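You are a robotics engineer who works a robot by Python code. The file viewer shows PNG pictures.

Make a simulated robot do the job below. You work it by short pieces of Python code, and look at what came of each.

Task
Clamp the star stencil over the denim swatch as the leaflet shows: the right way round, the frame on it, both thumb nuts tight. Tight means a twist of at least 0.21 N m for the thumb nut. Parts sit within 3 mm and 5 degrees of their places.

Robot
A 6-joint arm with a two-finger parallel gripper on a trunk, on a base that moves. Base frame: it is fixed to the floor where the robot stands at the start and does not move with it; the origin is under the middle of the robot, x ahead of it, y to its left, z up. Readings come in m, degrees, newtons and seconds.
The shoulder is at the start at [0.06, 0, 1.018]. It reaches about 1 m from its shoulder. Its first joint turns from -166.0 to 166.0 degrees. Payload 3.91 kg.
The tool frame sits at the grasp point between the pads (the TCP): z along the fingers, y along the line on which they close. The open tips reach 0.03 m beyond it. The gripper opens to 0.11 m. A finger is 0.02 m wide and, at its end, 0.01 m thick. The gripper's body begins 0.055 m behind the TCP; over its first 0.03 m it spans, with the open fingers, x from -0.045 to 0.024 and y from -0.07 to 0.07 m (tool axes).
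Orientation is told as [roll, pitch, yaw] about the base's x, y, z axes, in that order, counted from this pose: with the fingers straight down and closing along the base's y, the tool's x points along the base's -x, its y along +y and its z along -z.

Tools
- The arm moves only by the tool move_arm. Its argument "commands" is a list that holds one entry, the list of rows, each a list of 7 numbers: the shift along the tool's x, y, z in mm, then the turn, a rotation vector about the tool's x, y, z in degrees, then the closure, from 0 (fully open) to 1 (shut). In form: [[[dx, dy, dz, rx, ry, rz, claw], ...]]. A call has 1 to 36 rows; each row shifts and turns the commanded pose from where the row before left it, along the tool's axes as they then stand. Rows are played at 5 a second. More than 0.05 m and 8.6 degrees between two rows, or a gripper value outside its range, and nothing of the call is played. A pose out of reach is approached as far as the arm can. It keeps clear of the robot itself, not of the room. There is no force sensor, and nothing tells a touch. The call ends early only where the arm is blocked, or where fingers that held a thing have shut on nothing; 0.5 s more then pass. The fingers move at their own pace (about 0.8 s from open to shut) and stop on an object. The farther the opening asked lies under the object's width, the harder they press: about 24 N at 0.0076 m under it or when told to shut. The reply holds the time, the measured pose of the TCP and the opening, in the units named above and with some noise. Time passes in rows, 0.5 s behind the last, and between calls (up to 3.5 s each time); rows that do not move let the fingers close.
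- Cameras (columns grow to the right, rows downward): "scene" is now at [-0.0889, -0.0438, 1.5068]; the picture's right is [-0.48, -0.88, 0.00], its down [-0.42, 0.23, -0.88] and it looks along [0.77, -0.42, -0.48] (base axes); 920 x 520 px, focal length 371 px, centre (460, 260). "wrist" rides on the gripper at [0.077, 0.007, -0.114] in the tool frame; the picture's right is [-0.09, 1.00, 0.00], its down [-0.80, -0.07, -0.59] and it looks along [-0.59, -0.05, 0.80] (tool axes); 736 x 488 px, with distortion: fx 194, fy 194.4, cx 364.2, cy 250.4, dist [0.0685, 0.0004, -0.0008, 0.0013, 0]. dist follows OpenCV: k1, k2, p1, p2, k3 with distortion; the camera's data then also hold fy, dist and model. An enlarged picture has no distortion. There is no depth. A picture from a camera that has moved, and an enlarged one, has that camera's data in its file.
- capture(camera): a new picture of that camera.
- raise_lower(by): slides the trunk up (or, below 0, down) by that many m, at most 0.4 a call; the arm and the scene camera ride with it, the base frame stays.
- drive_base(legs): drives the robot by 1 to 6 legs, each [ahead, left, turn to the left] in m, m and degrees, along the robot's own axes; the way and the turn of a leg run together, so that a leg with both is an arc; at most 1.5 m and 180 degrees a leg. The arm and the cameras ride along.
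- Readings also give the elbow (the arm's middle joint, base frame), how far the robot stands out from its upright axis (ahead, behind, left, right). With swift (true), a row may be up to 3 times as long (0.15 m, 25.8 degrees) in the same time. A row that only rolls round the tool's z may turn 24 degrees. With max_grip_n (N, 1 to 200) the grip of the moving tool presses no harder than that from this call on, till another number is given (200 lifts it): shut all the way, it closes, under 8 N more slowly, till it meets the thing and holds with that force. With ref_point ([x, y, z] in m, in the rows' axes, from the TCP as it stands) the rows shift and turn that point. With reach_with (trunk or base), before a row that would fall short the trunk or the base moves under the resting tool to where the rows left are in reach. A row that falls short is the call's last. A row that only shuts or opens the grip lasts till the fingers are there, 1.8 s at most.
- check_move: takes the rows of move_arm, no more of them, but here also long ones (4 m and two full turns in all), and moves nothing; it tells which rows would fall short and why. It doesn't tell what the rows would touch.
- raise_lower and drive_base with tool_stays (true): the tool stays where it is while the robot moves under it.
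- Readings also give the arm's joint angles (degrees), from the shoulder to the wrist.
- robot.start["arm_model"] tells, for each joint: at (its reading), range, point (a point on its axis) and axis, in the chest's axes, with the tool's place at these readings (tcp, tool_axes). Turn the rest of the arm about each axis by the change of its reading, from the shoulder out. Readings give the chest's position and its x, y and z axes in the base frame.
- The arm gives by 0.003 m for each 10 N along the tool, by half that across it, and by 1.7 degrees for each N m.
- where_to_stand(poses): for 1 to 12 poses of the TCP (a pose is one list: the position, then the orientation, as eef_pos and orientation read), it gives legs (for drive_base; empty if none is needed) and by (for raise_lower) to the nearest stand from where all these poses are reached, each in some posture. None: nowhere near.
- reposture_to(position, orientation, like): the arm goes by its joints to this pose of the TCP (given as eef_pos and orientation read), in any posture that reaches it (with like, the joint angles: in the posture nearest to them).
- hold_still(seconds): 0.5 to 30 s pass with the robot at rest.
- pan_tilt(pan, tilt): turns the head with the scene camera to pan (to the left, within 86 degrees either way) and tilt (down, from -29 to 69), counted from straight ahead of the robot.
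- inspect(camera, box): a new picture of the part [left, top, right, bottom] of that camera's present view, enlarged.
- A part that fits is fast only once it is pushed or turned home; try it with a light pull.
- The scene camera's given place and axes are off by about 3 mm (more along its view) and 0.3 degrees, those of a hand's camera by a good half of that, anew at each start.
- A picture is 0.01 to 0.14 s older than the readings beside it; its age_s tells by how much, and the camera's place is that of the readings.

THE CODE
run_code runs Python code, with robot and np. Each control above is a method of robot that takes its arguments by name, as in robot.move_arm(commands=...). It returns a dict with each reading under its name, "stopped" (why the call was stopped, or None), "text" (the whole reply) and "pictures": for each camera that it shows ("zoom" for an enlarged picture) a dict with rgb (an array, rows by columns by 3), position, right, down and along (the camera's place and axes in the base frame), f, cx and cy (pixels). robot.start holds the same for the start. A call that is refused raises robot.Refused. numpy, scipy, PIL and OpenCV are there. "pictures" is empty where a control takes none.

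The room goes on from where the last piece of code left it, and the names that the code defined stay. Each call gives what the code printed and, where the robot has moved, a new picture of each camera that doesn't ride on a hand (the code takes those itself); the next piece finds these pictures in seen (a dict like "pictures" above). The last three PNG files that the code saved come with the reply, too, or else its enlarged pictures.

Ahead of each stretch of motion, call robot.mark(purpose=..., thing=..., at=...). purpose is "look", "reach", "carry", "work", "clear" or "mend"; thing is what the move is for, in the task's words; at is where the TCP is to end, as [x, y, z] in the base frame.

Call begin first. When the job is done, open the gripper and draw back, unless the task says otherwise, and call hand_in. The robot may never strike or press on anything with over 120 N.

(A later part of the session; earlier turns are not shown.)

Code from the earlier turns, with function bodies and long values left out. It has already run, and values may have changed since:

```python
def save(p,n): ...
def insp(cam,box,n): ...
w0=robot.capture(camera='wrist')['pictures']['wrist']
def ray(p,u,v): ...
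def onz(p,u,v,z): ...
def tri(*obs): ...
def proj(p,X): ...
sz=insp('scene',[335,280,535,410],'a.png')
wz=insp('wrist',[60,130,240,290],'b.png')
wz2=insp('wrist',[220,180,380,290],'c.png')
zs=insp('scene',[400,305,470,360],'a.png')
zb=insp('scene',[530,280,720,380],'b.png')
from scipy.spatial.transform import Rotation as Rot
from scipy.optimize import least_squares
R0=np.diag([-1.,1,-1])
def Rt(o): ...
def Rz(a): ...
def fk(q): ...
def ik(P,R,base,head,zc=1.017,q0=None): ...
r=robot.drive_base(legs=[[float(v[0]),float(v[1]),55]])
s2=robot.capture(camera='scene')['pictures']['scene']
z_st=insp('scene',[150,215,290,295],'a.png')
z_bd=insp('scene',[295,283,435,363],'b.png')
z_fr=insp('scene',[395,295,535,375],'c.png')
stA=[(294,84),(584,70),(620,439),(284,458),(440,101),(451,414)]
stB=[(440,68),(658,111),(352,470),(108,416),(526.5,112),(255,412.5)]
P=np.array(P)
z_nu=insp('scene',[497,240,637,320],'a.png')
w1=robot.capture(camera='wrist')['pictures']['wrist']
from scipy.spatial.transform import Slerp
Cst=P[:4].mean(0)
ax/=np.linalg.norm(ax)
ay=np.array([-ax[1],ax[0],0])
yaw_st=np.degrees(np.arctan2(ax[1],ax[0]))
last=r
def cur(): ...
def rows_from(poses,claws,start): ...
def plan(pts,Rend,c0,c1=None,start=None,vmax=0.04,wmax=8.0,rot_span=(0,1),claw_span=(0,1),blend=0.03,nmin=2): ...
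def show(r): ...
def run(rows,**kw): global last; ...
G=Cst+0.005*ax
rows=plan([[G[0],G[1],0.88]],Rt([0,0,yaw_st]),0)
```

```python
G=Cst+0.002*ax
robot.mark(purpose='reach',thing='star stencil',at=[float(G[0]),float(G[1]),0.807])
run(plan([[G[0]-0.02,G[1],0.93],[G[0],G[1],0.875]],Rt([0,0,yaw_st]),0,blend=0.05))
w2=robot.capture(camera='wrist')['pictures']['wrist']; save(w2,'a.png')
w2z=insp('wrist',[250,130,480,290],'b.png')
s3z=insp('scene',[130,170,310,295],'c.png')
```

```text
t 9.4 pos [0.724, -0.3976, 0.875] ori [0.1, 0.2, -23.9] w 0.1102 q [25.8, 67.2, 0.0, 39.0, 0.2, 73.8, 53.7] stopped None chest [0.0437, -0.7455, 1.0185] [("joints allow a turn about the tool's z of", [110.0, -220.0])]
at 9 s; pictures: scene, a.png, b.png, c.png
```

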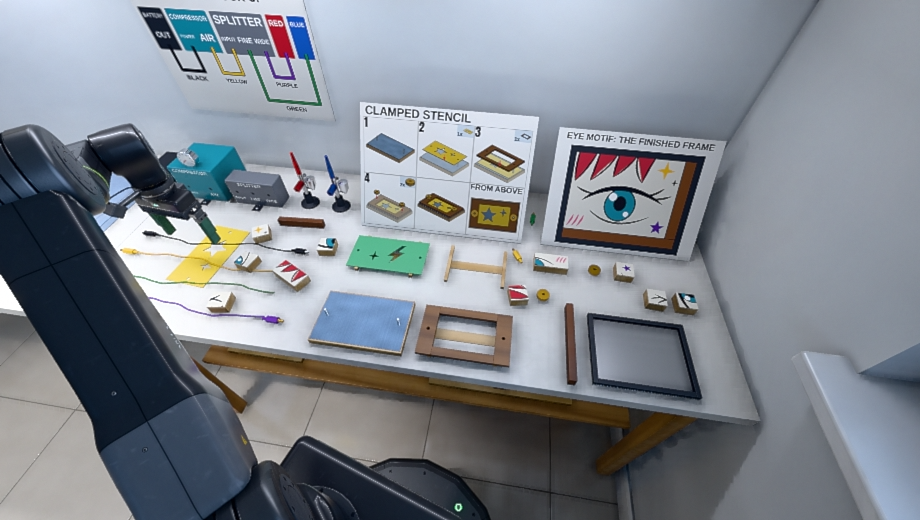

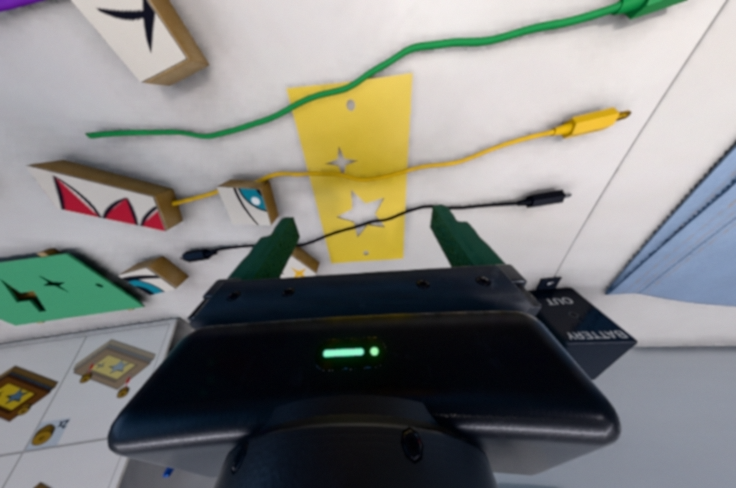

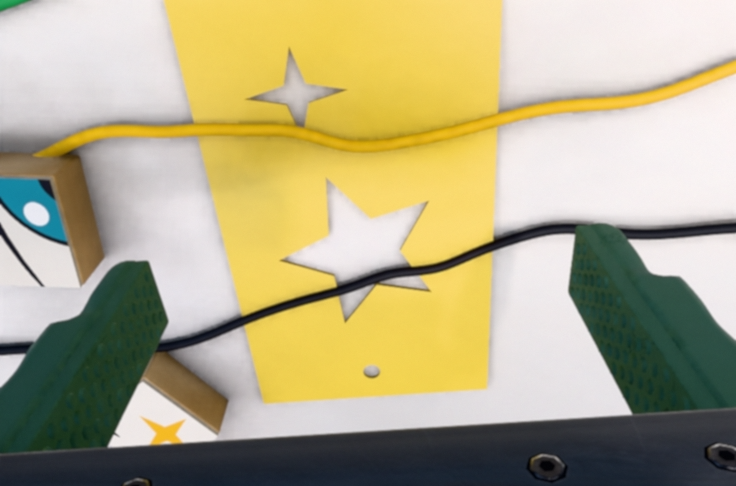

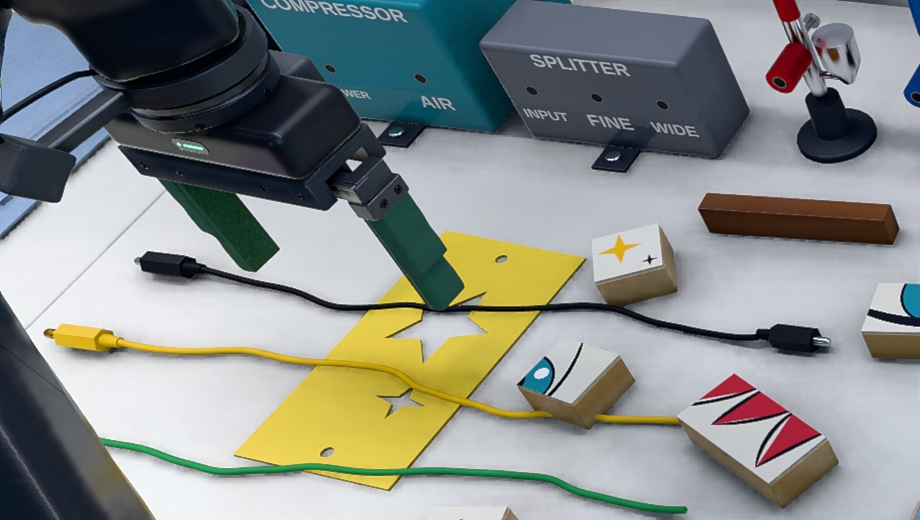

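```python
def snap(cam,box,n=None):
    r=robot.inspect(camera=cam,box=box);p=r['pictures']['zoom'];p['read']={k:v for k,v in r.items() if k not in('pictures','text')}
    if n: save(p,n)
    return p
w2y=snap('wrist',[240,50,470,200],'a.png');print(w2y['read'])
p,R=cur();T2=(p,R)
for q in [(148,262),(167,320),(577,227),(569,290)]:
    X=onz(w2z,*q,p[2]-0.03);print(R.T@(X-p))
for q,s in [((577,227),(256,271)),((569,290),(278,249))]:
    X,e=tri((w2z,*q),(s3z,*s));print('tri',R.T@(X-p),e, R.T@(onz(s3z,*s,p[2]-.03)-p))
for q,s in [((487,387),(440,68)),((263,403),(658,111)),((371.5,371),(526.5,112))]:
    print(tri((w2z,*q),(z_st,*s)))
print(R.T@(w2z['position']-p),R.T@w2z['right'],R.T@w2z['down'],R.T@w2z['along'])
```

```text
{'stopped': None, '3.29 times; it has an f, cx and cy of its own': ''}
[ 0.0083 -0.0566  0.0299]
[-0.0099 -0.0567  0.0299]
[0.0086 0.0557 0.0301]
[-0.0098  0.0557  0.0301]
tri [0.0124 0.0548 0.0268] [np.float64(0.002070840350760519), np.float64(0.0020708403507604667)] [0.0126 0.0585 0.0301]
tri [-0.0045  0.0541  0.0255] [np.float64(0.002153086747595085), np.float64(0.002153086747594816)] [-0.0052  0.0588  0.0301]
(array([ 0.8233, -0.3919,  0.7849]), [np.float64(0.0016808151472059477), np.float64(0.0016808151472059913)])
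(array([ 0.7846, -0.4825,  0.7835]), [np.float64(0.002098618549787638), np.float64(0.0020986185497873537)])
(array([ 0.7918, -0.4316,  0.7844]), [np.float64(0.0018817173426377805), np.float64(0.0018817173426379774)])
[ 0.0764  0.0078 -0.1148] [-0.0851  0.9964  0.0023] [-0.8018 -0.0671 -0.5938] [-0.5916 -0.0524  0.8045]
at 9 s; pictures: a.png
```

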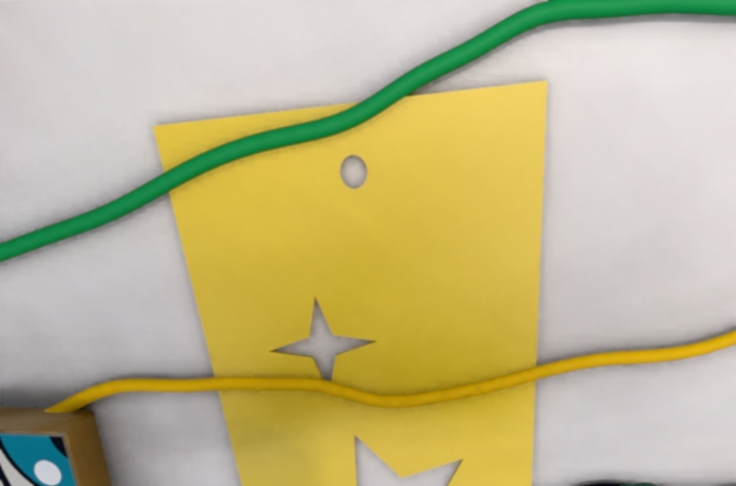

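```python
obs2=[(w2z,487,387),(w2z,263,403),(w2y,154,125),(w2y,547,80),(w2z,371.5,371),(w2y,353.5,171.5)]
for z in (.777,.780,.783):
    Q=np.array([onz(*o,z) for o in obs2]);d=Q[4]-Q[5]
    print(z,np.round([np.linalg.norm(Q[i]-Q[(i+1)%4]) for i in range(4)],4),np.linalg.norm(d),Q[:4].mean(0),Q[4:].mean(0),np.degrees(np.arctan2(d[1],d[0])),R.T@(Q[:4].mean(0)-p))
```

```text
0.777 [0.1024 0.1875 0.1021 0.187 ] 0.1591014801534623 [ 0.7258 -0.4029  0.777 ] [ 0.726  -0.4031  0.777 ] -23.731416520364178 [-0.0042 -0.0043  0.098 ]
0.78 [0.1009 0.1849 0.1006 0.1844] 0.1568616657918462 [ 0.7248 -0.4023  0.78  ] [ 0.7251 -0.4025  0.78  ] -23.731416520364164 [-0.003  -0.0042  0.095 ]
0.783 [0.0995 0.1822 0.0992 0.1817] 0.15462185143023016 [ 0.7239 -0.4017  0.783 ] [ 0.7241 -0.4019  0.783 ] -23.731416520364167 [-0.0019 -0.004   0.092 ]
at 9 s; pictures: none, as the robot has not moved
```

```python
run(plan([[0.7248,-0.4019,0.817]],Rt([0,0,-23.7]),0,vmax=0.02))
p,R=cur();T3=(p,R)
w3z=snap('wrist',[250,140,480,292],'a.png')
w3y=snap('wrist',[220,20,490,200],'b.png')
s4z=snap('scene',[160,215,280,295],'c.png')
```

```text
t 10.9 pos [0.7271, -0.4021, 0.8154] ori [0.0, 0.0, -23.7] w 0.1102 q [26.2, 71.4, 0.0, 40.3, -0.1, 68.0, 53.5] stopped None chest [0.0438, -0.7455, 1.0185] [("joints allow a turn about the tool's z of", [110.0, -220.0])]
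at 11 s; pictures: scene, a.png, b.png, c.png
```

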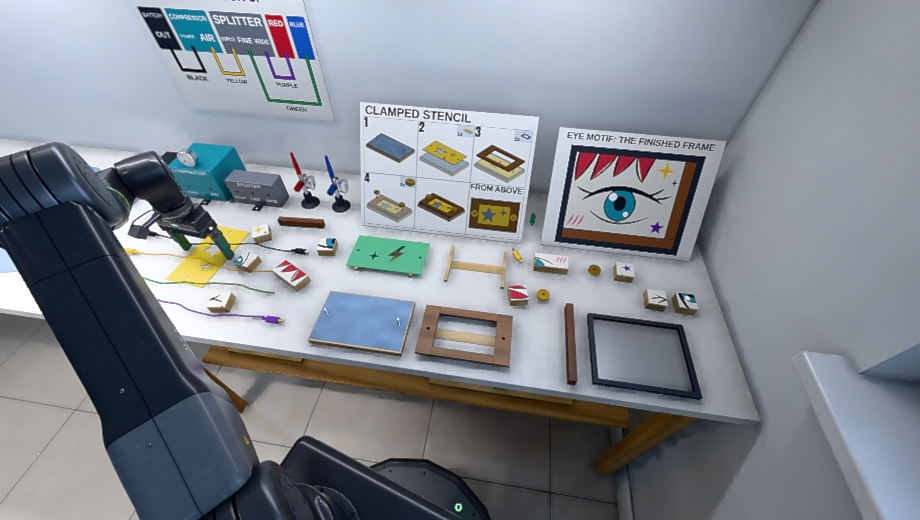

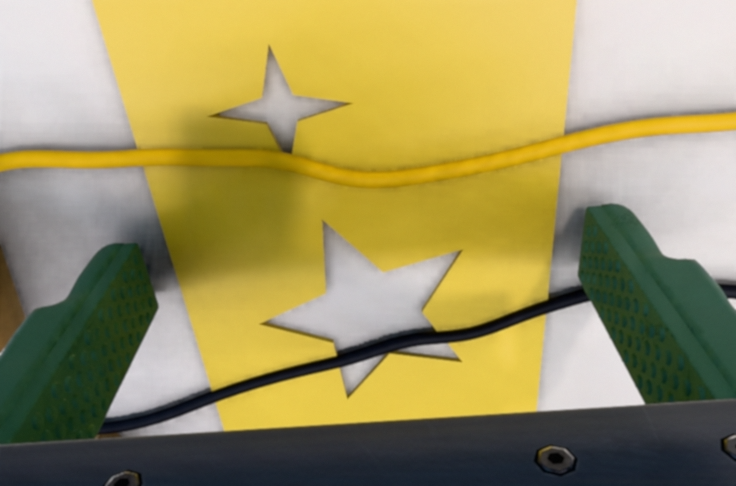

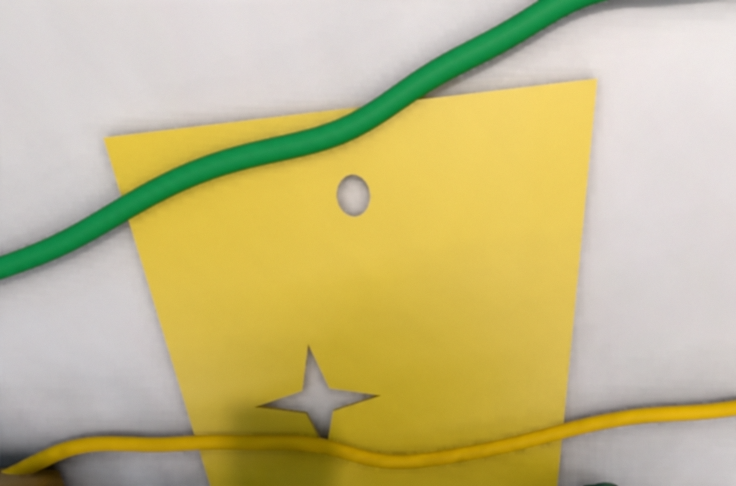

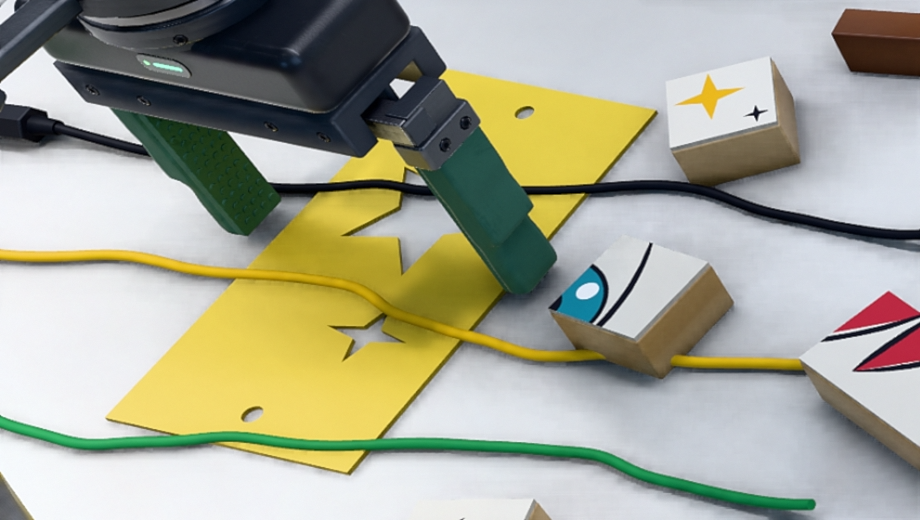

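```python
pairs=[((w2y,154,125),(w3y,105,137)),((w2y,547,80),(w3y,596,79)),((w2y,353.5,171.5),(w3y,353,195)),((w2z,289,46),(w3z,269,44)),((w2z,280,260),(w3z,261,323)),((w2z,429,201),(w3z,463,250)),((w2z,345,323),(w3z,347,398))]
for a,b_ in pairs: print(*tri(a,b_))
for z in (.778,.780,.782):
    Q=np.array([R.T@(onz(*o,z)-p) for o in [(w3y,105,137),(w3y,596,79),(w3y,353,195),(w3z,221,430),(w3z,537,410),(w3z,92,0),(w3z,577,0)]]);print(z,Q)
print([R.T@(onz(w3z,*q,p[2]-.03)-p) for q in [(137,244),(158,306),(587,208),(579,277)]])
print(R.T@(w3z['position']-p),R.T@(w3y['position']-p))
```

```text
[ 0.621  -0.411   0.7823] [np.float64(0.0006573958973354834), np.float64(0.0006573958973356094)]
[ 0.6612 -0.3176  0.7729] [np.float64(0.00038461712992970894), np.float64(0.0003846171299296792)]
[ 0.652  -0.3741  0.7236] [np.float64(0.00021742917087304046), np.float64(0.00021742917087301717)]
[ 0.6711 -0.3908  0.8105] [np.float64(0.0001910612814157798), np.float64(0.00019106128141576614)]
[ 0.7303 -0.4364  0.7881] [np.float64(1.5166226544354902e-05), np.float64(1.5166226544437508e-05)]
[ 0.7361 -0.3789  0.7885] [np.float64(0.00036068272950603487), np.float64(0.0003606827295060914)]
[ 0.7668 -0.4301  0.7857] [np.float64(0.0002047102595975125), np.float64(0.0002047102595975424)]
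0.778 [[ 0.0935 -0.0528  0.0374]
 [ 0.0934  0.0496  0.0374]
 [ 0.0792 -0.0018  0.0374]
 [-0.0644 -0.0539  0.0374]
 [-0.0647  0.0499  0.0374]
 [ 0.0618 -0.0531  0.0374]
 [ 0.0527  0.0499  0.0374]]
0.78 [[ 0.0932 -0.052   0.0354]
 [ 0.0932  0.049   0.0354]
 [ 0.0791 -0.0017  0.0354]
 [-0.0626 -0.0531  0.0354]
 [-0.0629  0.0494  0.0354]
 [ 0.062  -0.0523  0.0354]
 [ 0.0531  0.0493  0.0354]]
0.782 [[ 0.093  -0.0512  0.0334]
 [ 0.093   0.0485  0.0334]
 [ 0.0791 -0.0016  0.0334]
 [-0.0607 -0.0523  0.0334]
 [-0.061   0.0488  0.0334]
 [ 0.0622 -0.0516  0.0334]
 [ 0.0534  0.0487  0.0334]]
[array([ 0.0082, -0.0577,  0.03  ]), array([-0.0105, -0.0577,  0.03  ]), array([0.0081, 0.0552, 0.03  ]), array([-0.0114,  0.0554,  0.03  ])]
[ 0.0769  0.0067 -0.1155] [ 0.0769  0.0067 -0.1155]
at 11 s; pictures: none, as the robot has not moved
```

```python
zt=0.780
L=onz(s4z,107,418,zt);Rr=onz(s4z,349,471,zt);print((L-Rr)@ay)
for dz in (0.002,0.004,0.006,0.008):
    print(dz,[round((onz(s4z,*q,zt+dz)-L)@ay,4) for q in [(245,237),(281,199)]])
print(onz(s4z,245,237,p[2]-0.03),p+R@[0.009,0.055,0.03])
```

```text
0.10006027374303109
0.002 [np.float64(0.0095), np.float64(0.0095)]
0.004 [np.float64(0.0072), np.float64(0.0072)]
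0.006 [np.float64(0.0049), np.float64(0.0049)]
0.008 [np.float64(0.0026), np.float64(0.0026)]
[ 0.737  -0.3423  0.7854] [ 0.741  -0.3481  0.7854]
at 11 s; pictures: none, as the robot has not moved
```

```python
run([[0,-0.2,3.5,0,0,0,0],[0,-0.2,3,0,0,0,0],[0,0,1.7,0,0,0,0]])
s5z=snap('scene',[160,215,280,295],'c.png')
w4z=snap('wrist',[250,140,480,292],'a.png')
```

```text
t 11.6 pos [0.7238, -0.4026, 0.8113] ori [0.0, 0.0, -23.7] w 0.1101 q [26.1, 71.9, 0.0, 40.4, -0.1, 67.5, 53.5] stopped None chest [0.0433, -0.7457, 1.0186] [("joints allow a turn about the tool's z of", [110.0, -220.0])]
at 12 s; pictures: scene, c.png, a.png
```

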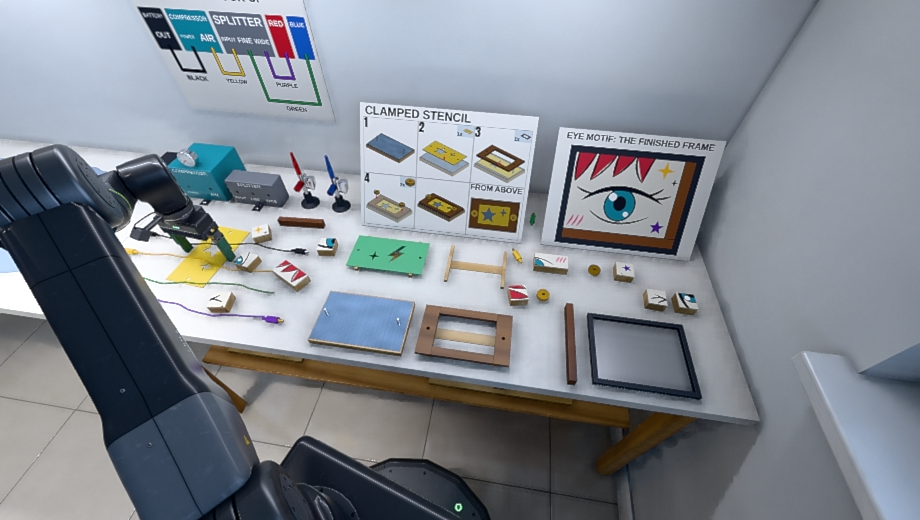

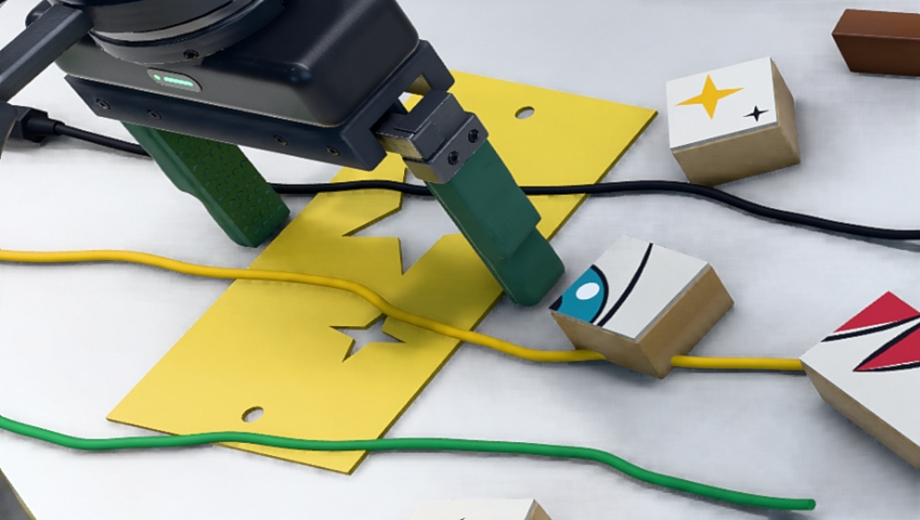

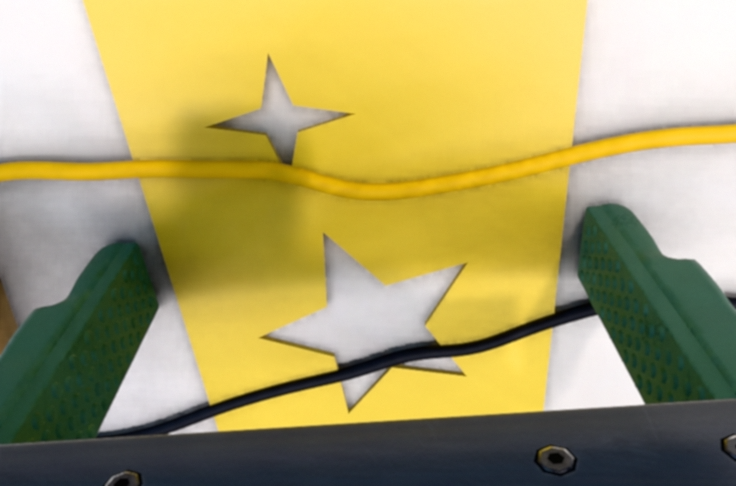

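```python
print(last['text'])
print(w2z['position'],w2y['position'],w3z['position'],w4z['position'])
r=robot.capture(camera='wrist');print(r['text'],r['pictures']['wrist']['position'])
a=snap('scene',[180,238,240,268],'a.png')
b=snap('wrist',[265,200,325,250],'b.png')
c=snap('wrist',[405,190,465,240],'c.png')
```

```text
time: 11.6
eef_pos: [0.7238, -0.4026, 0.8113]
orientation: [0.0, 0.0, -23.7]
gripper_width: 0.1101
joint angles: [26.1, 71.9, 0.0, 40.4, -0.1, 67.5, 53.5]
elbow: [0.4189, -0.5019, 1.2005]
joints allow a turn about the tool's z of: [110.0, -220.0]
trunk travel left (down, up): [-0.433, 0.107]
robot x, y, heading: [0.0418, -0.7467, 55.7]
stands out: [0.749, 0.28, 0.28, 0.419]
chest position: [0.0433, -0.7457, 1.0186]
chest axes: [[0.5614, 0.8275, -0.0015], [-0.8275, 0.5614, 0.0011], [0.0017, 0.0006, 1.0]]
head pan, tilt: [-65.9, 50.0]
[ 0.6576 -0.3599  0.9901] [ 0.6576 -0.3599  0.9901] [ 0.6594 -0.3651  0.9309] [ 0.6582 -0.3646  0.9254]
taken [ 0.6582 -0.3646  0.9254]
at 12 s; pictures: a.png, b.png, c.png
```

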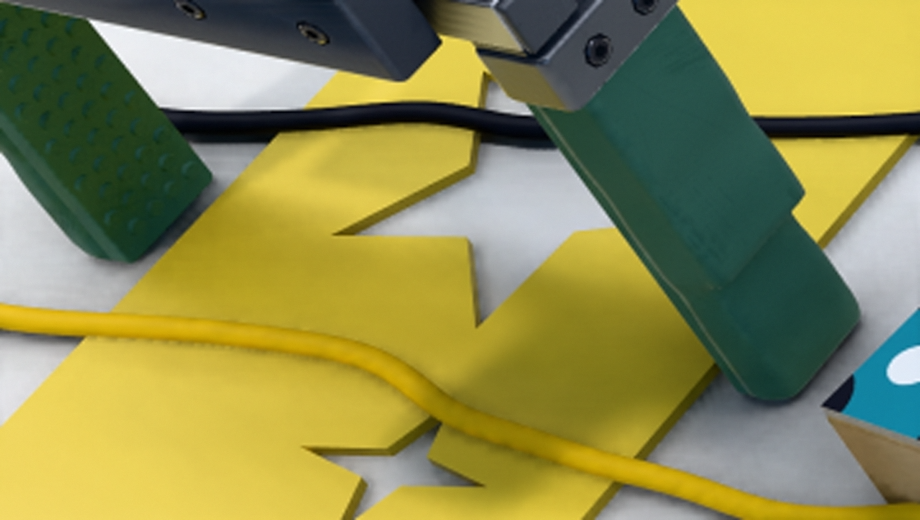

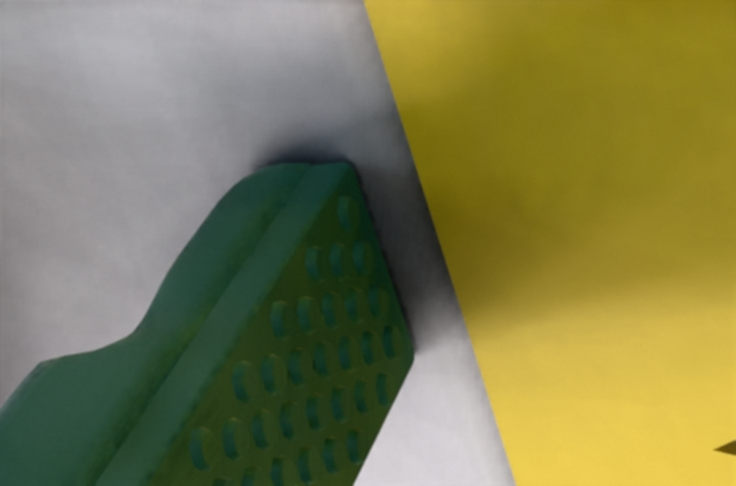

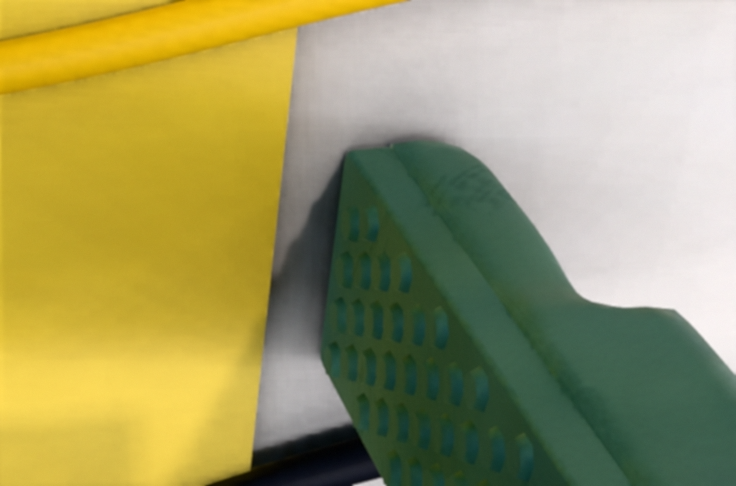

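```python
run([[0,0,-1.2,0,0,0,0.06],[0,0,0,0,0,0,0.12],[0,0,0,0,0,0,0.18],[0,0,0,0,0,0,0.18]])
w5z=snap('wrist',[250,140,480,292],'a.png');print(w5z['position'])
s6z=snap('scene',[160,215,280,295],'c.png');print(s6z['position'],s5z['position'],s4z['position'],s2['position'])
```

```text
t 12.7 pos [0.7241, -0.4031, 0.8113] ori [0.0, 0.1, -23.6] w 0.0991 q [26.2, 71.9, 0.0, 40.3, 0.0, 67.7, 53.3] stopped None chest [0.0436, -0.7456, 1.0185] [("joints allow a turn about the tool's z of", [110.0, -220.0])]
[ 0.659  -0.3655  0.925 ]
[ 0.0259 -0.8997  1.4752] [ 0.0255 -0.9     1.4753] [ 0.0262 -0.8996  1.4752] [ 0.0238 -0.8998  1.4752]
at 13 s; pictures: scene, a.png, c.png
```

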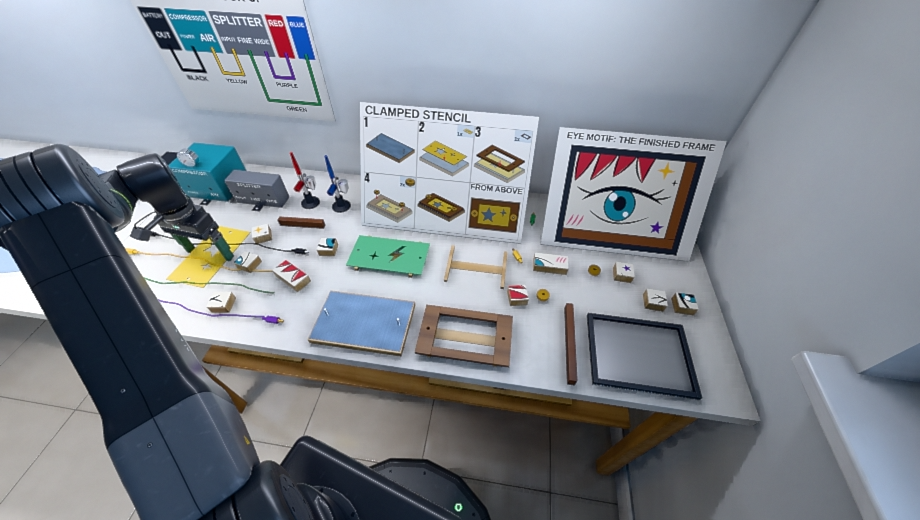

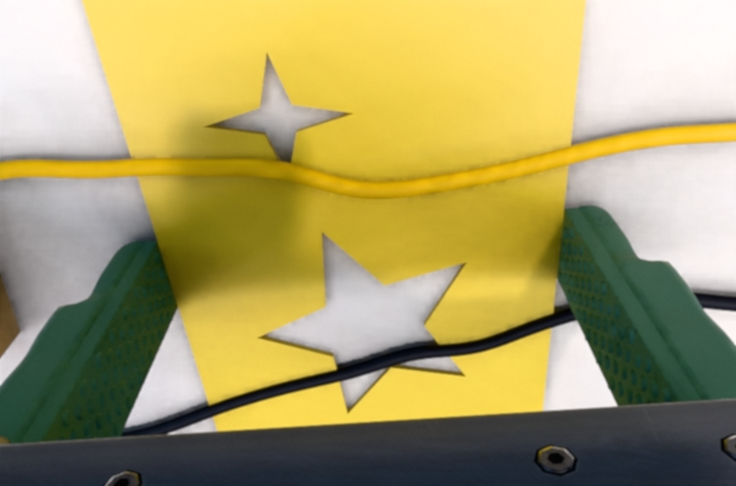

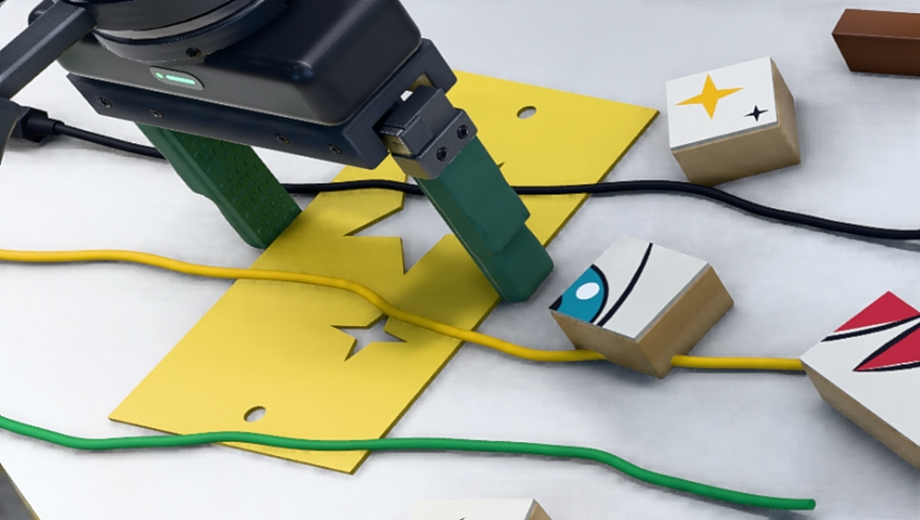

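```python
robot.mark(purpose='carry',thing='star stencil',at=[0.461,-0.772,0.825])
run([[0,0,-2.5,0,0,0,0.18],[0,0,-2.5,0,0,0,0.18],[0,0,-3,0,0,0,0.18],[0,0,-3,0,0,0,0.18]])
w6z=snap('wrist',[250,140,480,292],'a.png');print(w6z['position'])
s7z=snap('scene',[110,200,320,320],'c.png')
```

```text
t 13.8 pos [0.7256, -0.402, 0.82] ori [0.0, 0.1, -23.6] w 0.0991 q [26.2, 71.1, 0.0, 40.0, 0.0, 68.8, 53.4] stopped None chest [0.0437, -0.7455, 1.0185] [("joints allow a turn about the tool's z of", [120.0, -220.0])]
[ 0.6601 -0.3656  0.936 ]
at 14 s; pictures: scene, a.png, c.png
```

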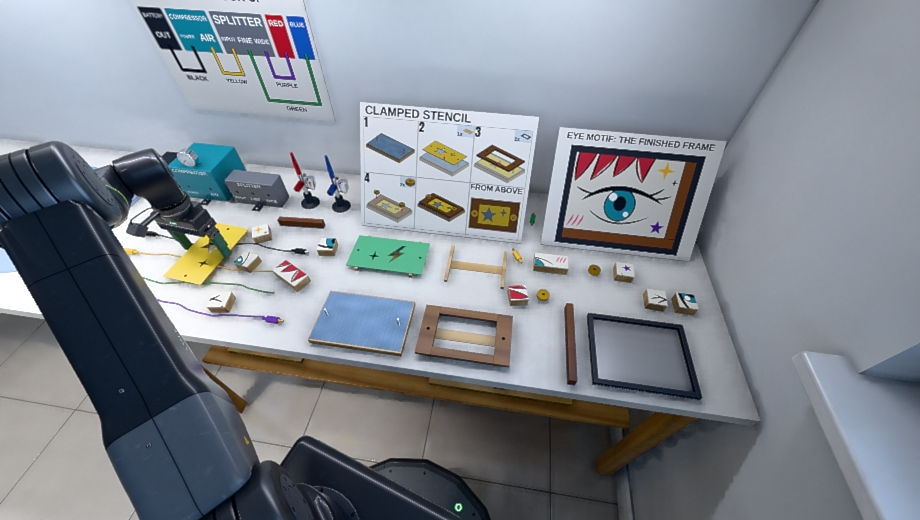

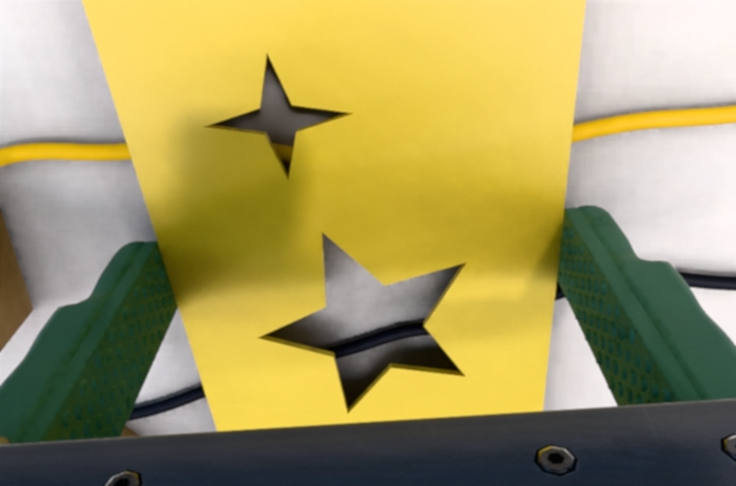

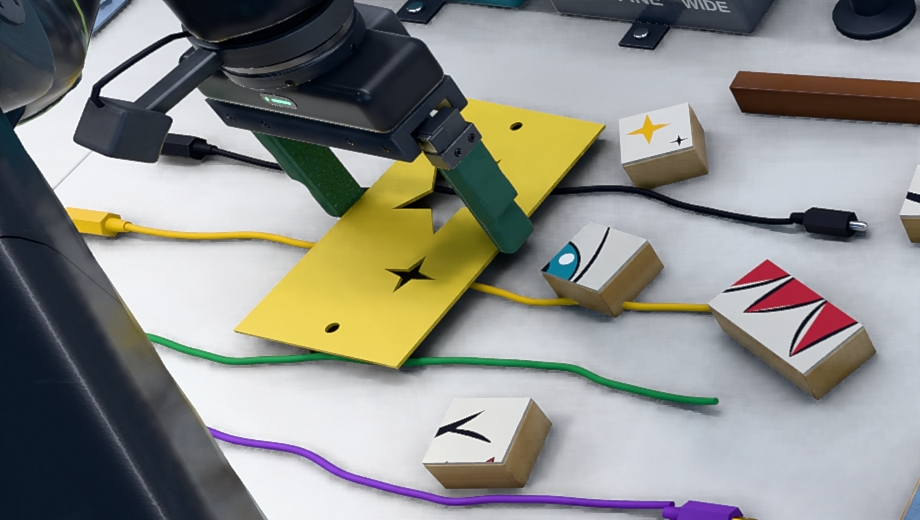

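```python
w6y=snap('wrist',[220,20,490,200],'a.png')
def camR(p): 
    M=np.array([p['right'],p['down'],p['along']]).T;u,_,vt=np.linalg.svd(M);return u@vt
tC=np.array([0.0762,0.007,-0.1148])
RC=Rot.from_matrix([T2[1].T@camR(w2z),T3[1].T@camR(w3z),Rt([0.1,0.05,0]).T@camR(w0),Rt([0,0,55.9]).T@camR(w1),Rt([0,0.1,-23.6]).T@camR(w6z),Rt([0,0,-23.7]).T@camR(w4z)]).mean().as_matrix();print(RC.T)
print(Rt([0,0,55.9]).T@(w1['position']-[0.4038,-0.3898,1.0726]))
def tool_of(w):
    R=camR(w)@RC.T;return w['position']-R@tC,R
def ori(R): return Rot.from_matrix(R@R0).as_euler('xyz',degrees=True)
for w in (w0,w1,w2z,w3z,w4z,w5z,w6z): print(tool_of(w)[0],ori(tool_of(w)[1]))
CAL=np.zeros(12)
def cor(p,cal=None):
    cal=CAL if cal is None else cal
    c=cal[:6] if p['position'][2]>1.3 else cal[6:]
    M=camR(p);M2=M@Rot.from_rotvec(c[3:]).as_matrix();q=dict(p);q['position']=p['position']+M@c[:3];q['right'],q['down'],q['along']=M2.T;return q
TR={}
for i in range(6): TR['st%d'%i]=[(zs,*stA[i]),(z_st,*stB[i]),obs2[i]]
TR['st2'].append((w3y,105,137));TR['st3'].append((w3y,596,79));TR['st5'].append((w3y,353,195))
TR['st2']+= [(wz,584,284)];TR['st5']+=[(wz2,177.5,244.5)]
for n,a,b_ in zip(['b0','b1','b2','b3','sLb','sRb','sLt','sRt'],[(88,261),(379,227),(487,358),(171,398),(159.5,321),(402,292),(164,293),(408.5,266)],[(234,46),(785,119),(698,456),(86,366),(219.5,206),(682.5,270),(201.5,170),(674,234.5)]): TR[n]=[(zb,*a),(z_bd,*b_)]
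for n,a,b_ in zip(['f0','f1','f2','f3','fL','fR'],[(420,224),(686,194),(812,309),(529,346),(495.5,277.5),(723.5,250)],[(209,60),(770,133),(747,458),(132,369),(220,213),(709,280)]): TR[n]=[(zb,*a),(z_fr,*b_)]
TR['n1']=[(zb,700,127),(z_nu,305,349)];TR['n2']=[(zb,760.5,42),(z_nu,638.5,187)]
TR['gend']=[(sz,758,244),(wz,322,248),(z_st,815,503)]
TR['purR']=[(sz,861,299),(wz,187,137)];TR['purL']=[(sz,117,385),(wz2,608,225)];TR['yL']=[(sz,154,254),(wz2,540,388),(w2,631,113.5)]
TR['sLt'].append((wz,-1000,0));TR['sLt'].pop()
def lineerr(p,u,v,X,cal):
    q=cor(p,cal);o,d=ray(q,u,v);return np.cross(X-o,d)
def bundle():
    names=list(TR);X0=np.array([tri(*TR[n])[0] for n in names])
    def f(x):
        cal=x[:12];X=dict(zip(names,x[12:].reshape(-1,3)));r=[cal/np.r_[.003,.003,.005,[np.radians(.3)]*3,.0017,.0017,.003,[np.radians(.17)]*3]]
        for n in names:
            for o in TR[n]: r.append(lineerr(*o,X[n],cal)/0.0007)
        r.append(np.array([X['st%d'%i][2]-0.782 for i in range(6)])/0.002)
        pt,Rr=tool_of(w2z)
        for q,t in zip([(148,262),(167,320),(577,227),(569,290)],[(.009,-.0551,.03),(-.009,-.0551,.03),(.009,.0551,.03),(-.009,.0551,.03)]): r.append(lineerr(w2z,*q,pt+Rr@t,cal)/0.0005)
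        for q,t in zip([(256,271),(278,249)],[(.009,.0551,.03),(-.009,.0551,.03)]): r.append(lineerr(s3z,*q,pt+Rr@t,cal)/0.001)
        return np.concatenate(r)
    s=least_squares(f,np.r_[CAL,X0.ravel()],x_scale=0.001,max_nfev=15)
    return s.x[:12],dict(zip(names,s.x[12:].reshape(-1,3))),s
CAL,XX,s=bundle();print(CAL[:3],np.degrees(CAL[3:6]),CAL[6:9],np.degrees(CAL[9:]),np.sqrt(np.mean(s.fun**2)))
for n in XX: print(n,XX[n])
print(np.linalg.norm(XX['sLt']-XX['sRt']),np.linalg.norm(XX['st4']-XX['st5']),np.linalg.norm(XX['fL']-XX['fR']),np.linalg.norm(XX['st2']-XX['st3']))
```

```text
[[-0.088   0.9961  0.0008]
 [-0.801  -0.0703 -0.5946]
 [-0.5922 -0.053   0.804 ]]
[ 0.0769  0.0073 -0.1149]
[ 0.4974 -0.0994  1.0727] [ 0.0246  0.0546 -0.1023]
[ 0.4027 -0.3903  1.0725] [ 0.1235  0.1572 55.925 ]
[ 0.7241 -0.3967  0.875 ] [  0.0158   0.2581 -23.7331]
[ 0.7267 -0.402   0.8163] [  0.0988  -0.126  -23.6599]
[ 0.7252 -0.4019  0.8107] [ -0.0704  -0.0709 -23.7303]
[ 0.726  -0.4023  0.8102] [  0.0887   0.0277 -23.6662]
[ 0.7269 -0.4026  0.8211] [  0.0081   0.077  -23.6993]
[-0.0003 -0.0026  0.0006] [ 0.1591  0.209  -0.2234] [ 0.0008 -0.0021  0.0014] [-0.3235  0.0875 -0.0955] 0.3809085918544563
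st0 [ 0.8285 -0.3926  0.7809]
st1 [ 0.7889 -0.4841  0.7806]
st2 [ 0.6217 -0.4103  0.7801]
st3 [ 0.6613 -0.3191  0.7807]
st4 [ 0.7963 -0.4328  0.7809]
st5 [ 0.6541 -0.3704  0.7811]
b0 [ 0.5539 -0.7012  0.7928]
b1 [ 0.4909 -0.886   0.7938]
b2 [ 0.3754 -0.8475  0.7917]
b3 [ 0.4368 -0.6616  0.794 ]
sLb [ 0.4884 -0.6999  0.7947]
sRb [ 0.4387 -0.8477  0.7944]
sLt [ 0.4887 -0.6998  0.8158]
sRt [ 0.4392 -0.8476  0.8146]
f0 [ 0.4789 -0.9096  0.795 ]
f1 [ 0.4183 -1.0876  0.7958]
f2 [ 0.3108 -1.0513  0.7952]
f3 [ 0.3699 -0.8735  0.7959]
fL [ 0.4194 -0.9063  0.7967]
fR [ 0.3697 -1.0545  0.7964]
n1 [ 0.464  -1.171   0.7924]
n2 [ 0.5127 -1.3142  0.7918]
gend [ 0.5746 -0.5757  0.7861]
purR [ 0.4946 -0.6058  0.7855]
purL [ 0.6578 -0.1316  0.788 ]
yL [ 0.7701 -0.1861  0.7881]
0.15592570059591962 0.1553601064599253 0.15622845819106337 0.09949089781968452
at 14 s; pictures: a.png
```

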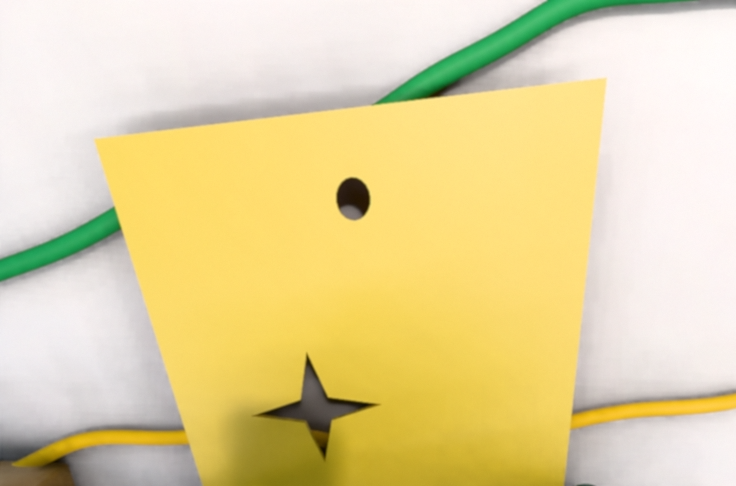

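```python
def intool(w,u,v,zt):
    p,R=tool_of(w);o,d=ray(cor(w),u,v);o=R.T@(o-p);d=R.T@d;return o+d*(zt-o[2])/d[2]
c2,c3,hR=[intool(w6y,*q,0.0285) for q in [(95,139),(606,78),(353,198.5)]]
e2,e3=[intool(w6z,*q,0.0285) for q in [(217,430),(543,408)]]
print(c2,c3,hR,e2,e3,np.linalg.norm(c2-c3),'hole d',np.linalg.norm(intool(w6y,336,200,.0285)-intool(w6y,370,197,.0285)))
print('stud d',np.linalg.norm(onz(cor(z_bd),670,255,.803)-onz(cor(z_bd),688,253,.803)))
sL=(XX['sLb']+XX['sLt'])/2;sR=(XX['sRb']+XX['sRt'])/2;d=sL-sR;yaw_b=np.degrees(np.arctan2(d[1],d[0]));print(yaw_b)
Rb=Rt([0,0,yaw_b]);tgt=sR-Rb@hR;tgt[2]=0.858;print(tgt)
st=tool_of(w6z)
rows=plan([[st[0][0],st[0][1],0.885],[tgt[0],tgt[1],0.885],tgt],Rb,0.18,start=st,rot_span=(0.08,0.93),blend=0.05,vmax=0.035,wmax=7);print(len(rows))
run(rows)
w7y=snap('wrist',[220,20,490,200],'a.png');print(tool_of(w7y)[0],ori(tool_of(w7y)[1]))
w7=robot.capture(camera='wrist')['pictures']['wrist']; save(w7,'b.png')
s8z=snap('scene',[270,265,440,363],'c.png')
```

```text
[ 0.0916 -0.0493  0.0285] [0.0918 0.049  0.0285] [ 0.078  -0.0002  0.0285] [-0.0543 -0.0494  0.0285] [-0.0537  0.0496  0.0285] 0.09827675697147514 hole d 0.007032094742195592
stud d 0.005720504220408226
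71.43398275603003
[ 0.4636 -0.7736  0.858 ]
19
t 18.8 pos [0.4631, -0.7733, 0.8595] ori [-0.3, -0.1, 71.7] w 0.0991 q [57.4, 37.5, 0.0, 107.8, -0.1, 34.4, -73.2] stopped None chest [0.0431, -0.7477, 1.0178] [("joints allow a turn about the tool's z of", [240.0, -100.0])]
[ 0.4625 -0.7746  0.8595] [-0.1155 -0.0133 71.6989]
at 19 s; pictures: scene, a.png, b.png, c.png
```

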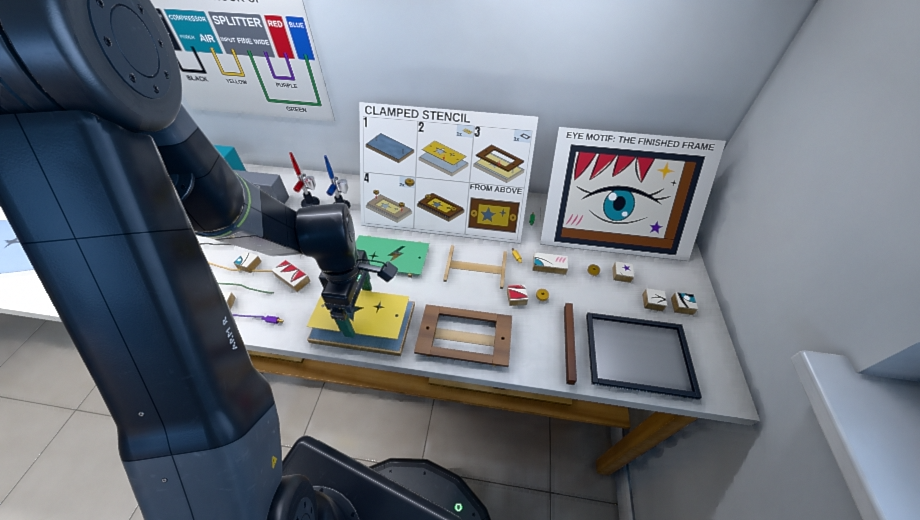

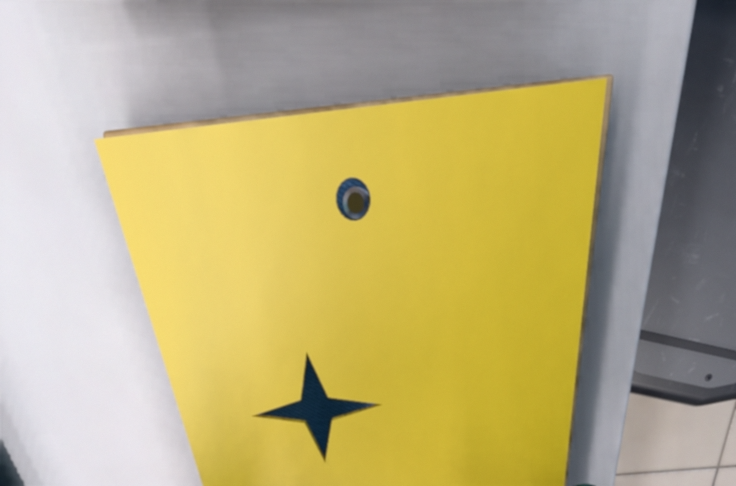

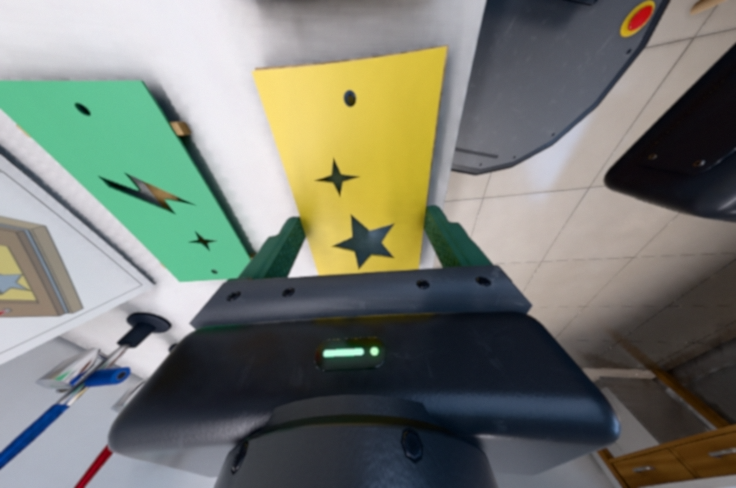

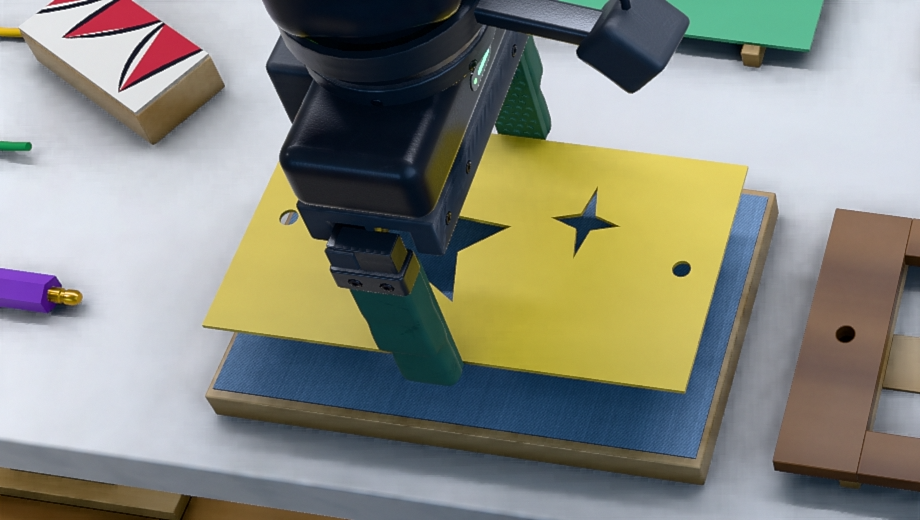

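```python
w7h=snap('wrist',[330,85,370,111],'a.png')
s8a=snap('scene',[300,298,360,348],'b.png')
s8b=snap('scene',[365,305,425,358],'c.png')
```

```text
at 19 s; pictures: a.png, b.png, c.png
```

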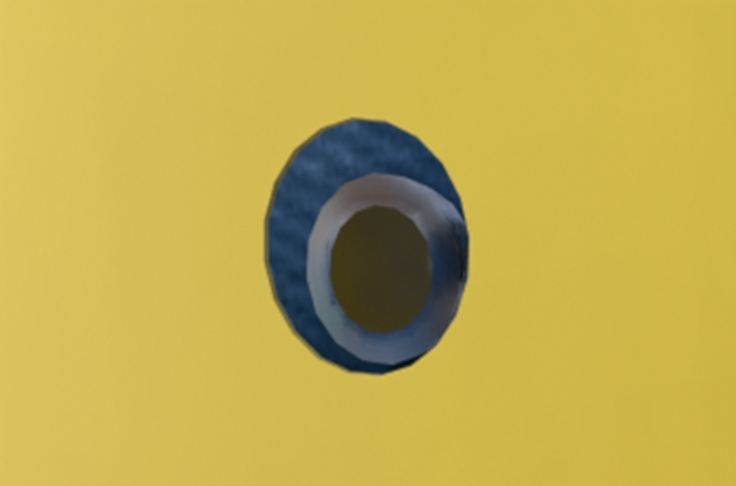

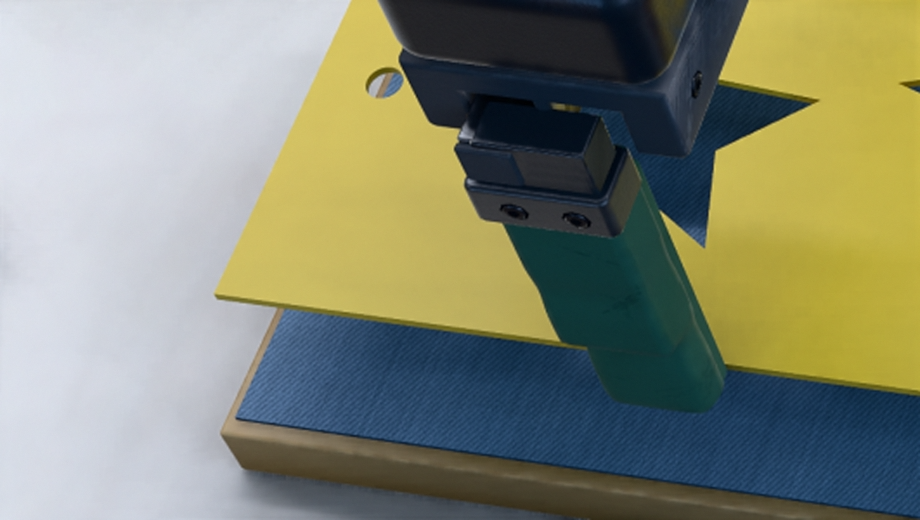

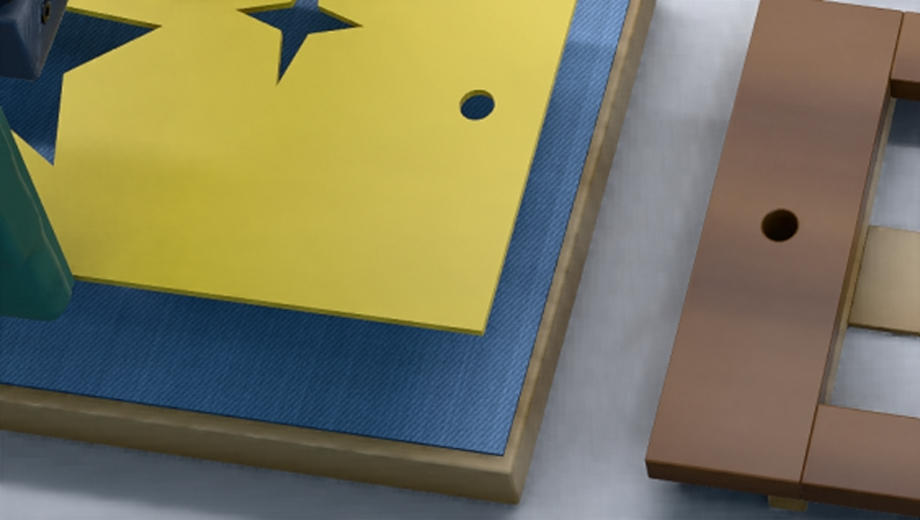

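```python
hh=intool(w7h,366.5,246,0.0285);ss=intool(w7h,381,270,0.0445);print(hh,ss,ss-hh)
zst=0.8595-0.0285
HL=onz(cor(s8a),383,83,zst);HR=onz(cor(s8b),477,104.5,zst);print(HL,HR,np.linalg.norm(HL-HR))
ang=lambda a,b:np.degrees(np.arctan2(*(a-b)[[1,0]]))
print('holes yaw',ang(HL,HR),'edge yaw',ang(onz(cor(s8a),215,294,zst),onz(cor(s8b),484,330,zst)),'denim edge',ang(onz(cor(s8a),236,417,.794),onz(cor(s8b),504,452,.794)))
SL=onz(cor(z_bd),201.5,170,.815);SR=onz(cor(z_bd),674,234.5,.815);print(SL,SR,ang(SL,SR),np.linalg.norm(SL-SR),'denim before',ang(onz(cor(z_bd),96,357,.794),onz(cor(z_bd),687,442,.794)))
p,R=tool_of(w7h);print(R.T@(SL-HL),R.T@(SR-HR),'stud by wrist',p+R@ss)
```

```text
[ 0.0779 -0.0002  0.0285] [ 0.0773 -0.0007  0.0445] [-0.0007 -0.0005  0.016 ]
[ 0.4871 -0.6999  0.831 ] [ 0.438  -0.8482  0.831 ] 0.15627535254836533
holes yaw 71.67020978465612 edge yaw 71.6821767796046 denim edge 71.46690156489268
[ 0.4892 -0.6995  0.815 ] [ 0.4393 -0.8476  0.815 ] 71.3764858674488 0.15623372653972373 denim before 71.41869687069837
[-0.001  -0.0019  0.016 ] [-0.001  -0.0011  0.016 ] stud by wrist [ 0.439  -0.8482  0.815 ]
at 19 s; pictures: none, as the robot has not moved
```

```python
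run([[-0.35,-0.45,5,0,0,0.13,0.18],[-0.35,-0.4,5,0,0,0.12,0.18],[0,0,2,0,0,0,0.18]])
w8h=snap('wrist',[330,85,370,111],'a.png');print(tool_of(w8h)[0],ori(tool_of(w8h)[1]))
s9a=snap('scene',[300,298,360,348],'b.png')
s9b=snap('scene',[365,305,425,358],'c.png')
```

```text
t 19.9 pos [0.4634, -0.7723, 0.8465] ori [-0.1, 0.1, 71.3] w 0.0991 q [57.4, 39.4, 0.0, 107.7, 0.0, 32.6, -72.7] stopped None chest [0.0431, -0.7478, 1.0178] [("joints allow a turn about the tool's z of", [240.0, -100.0])]
[ 0.4642 -0.7744  0.8462] [-0.0932 -0.012  71.1666]
at 20 s; pictures: scene, a.png, b.png, c.png
```

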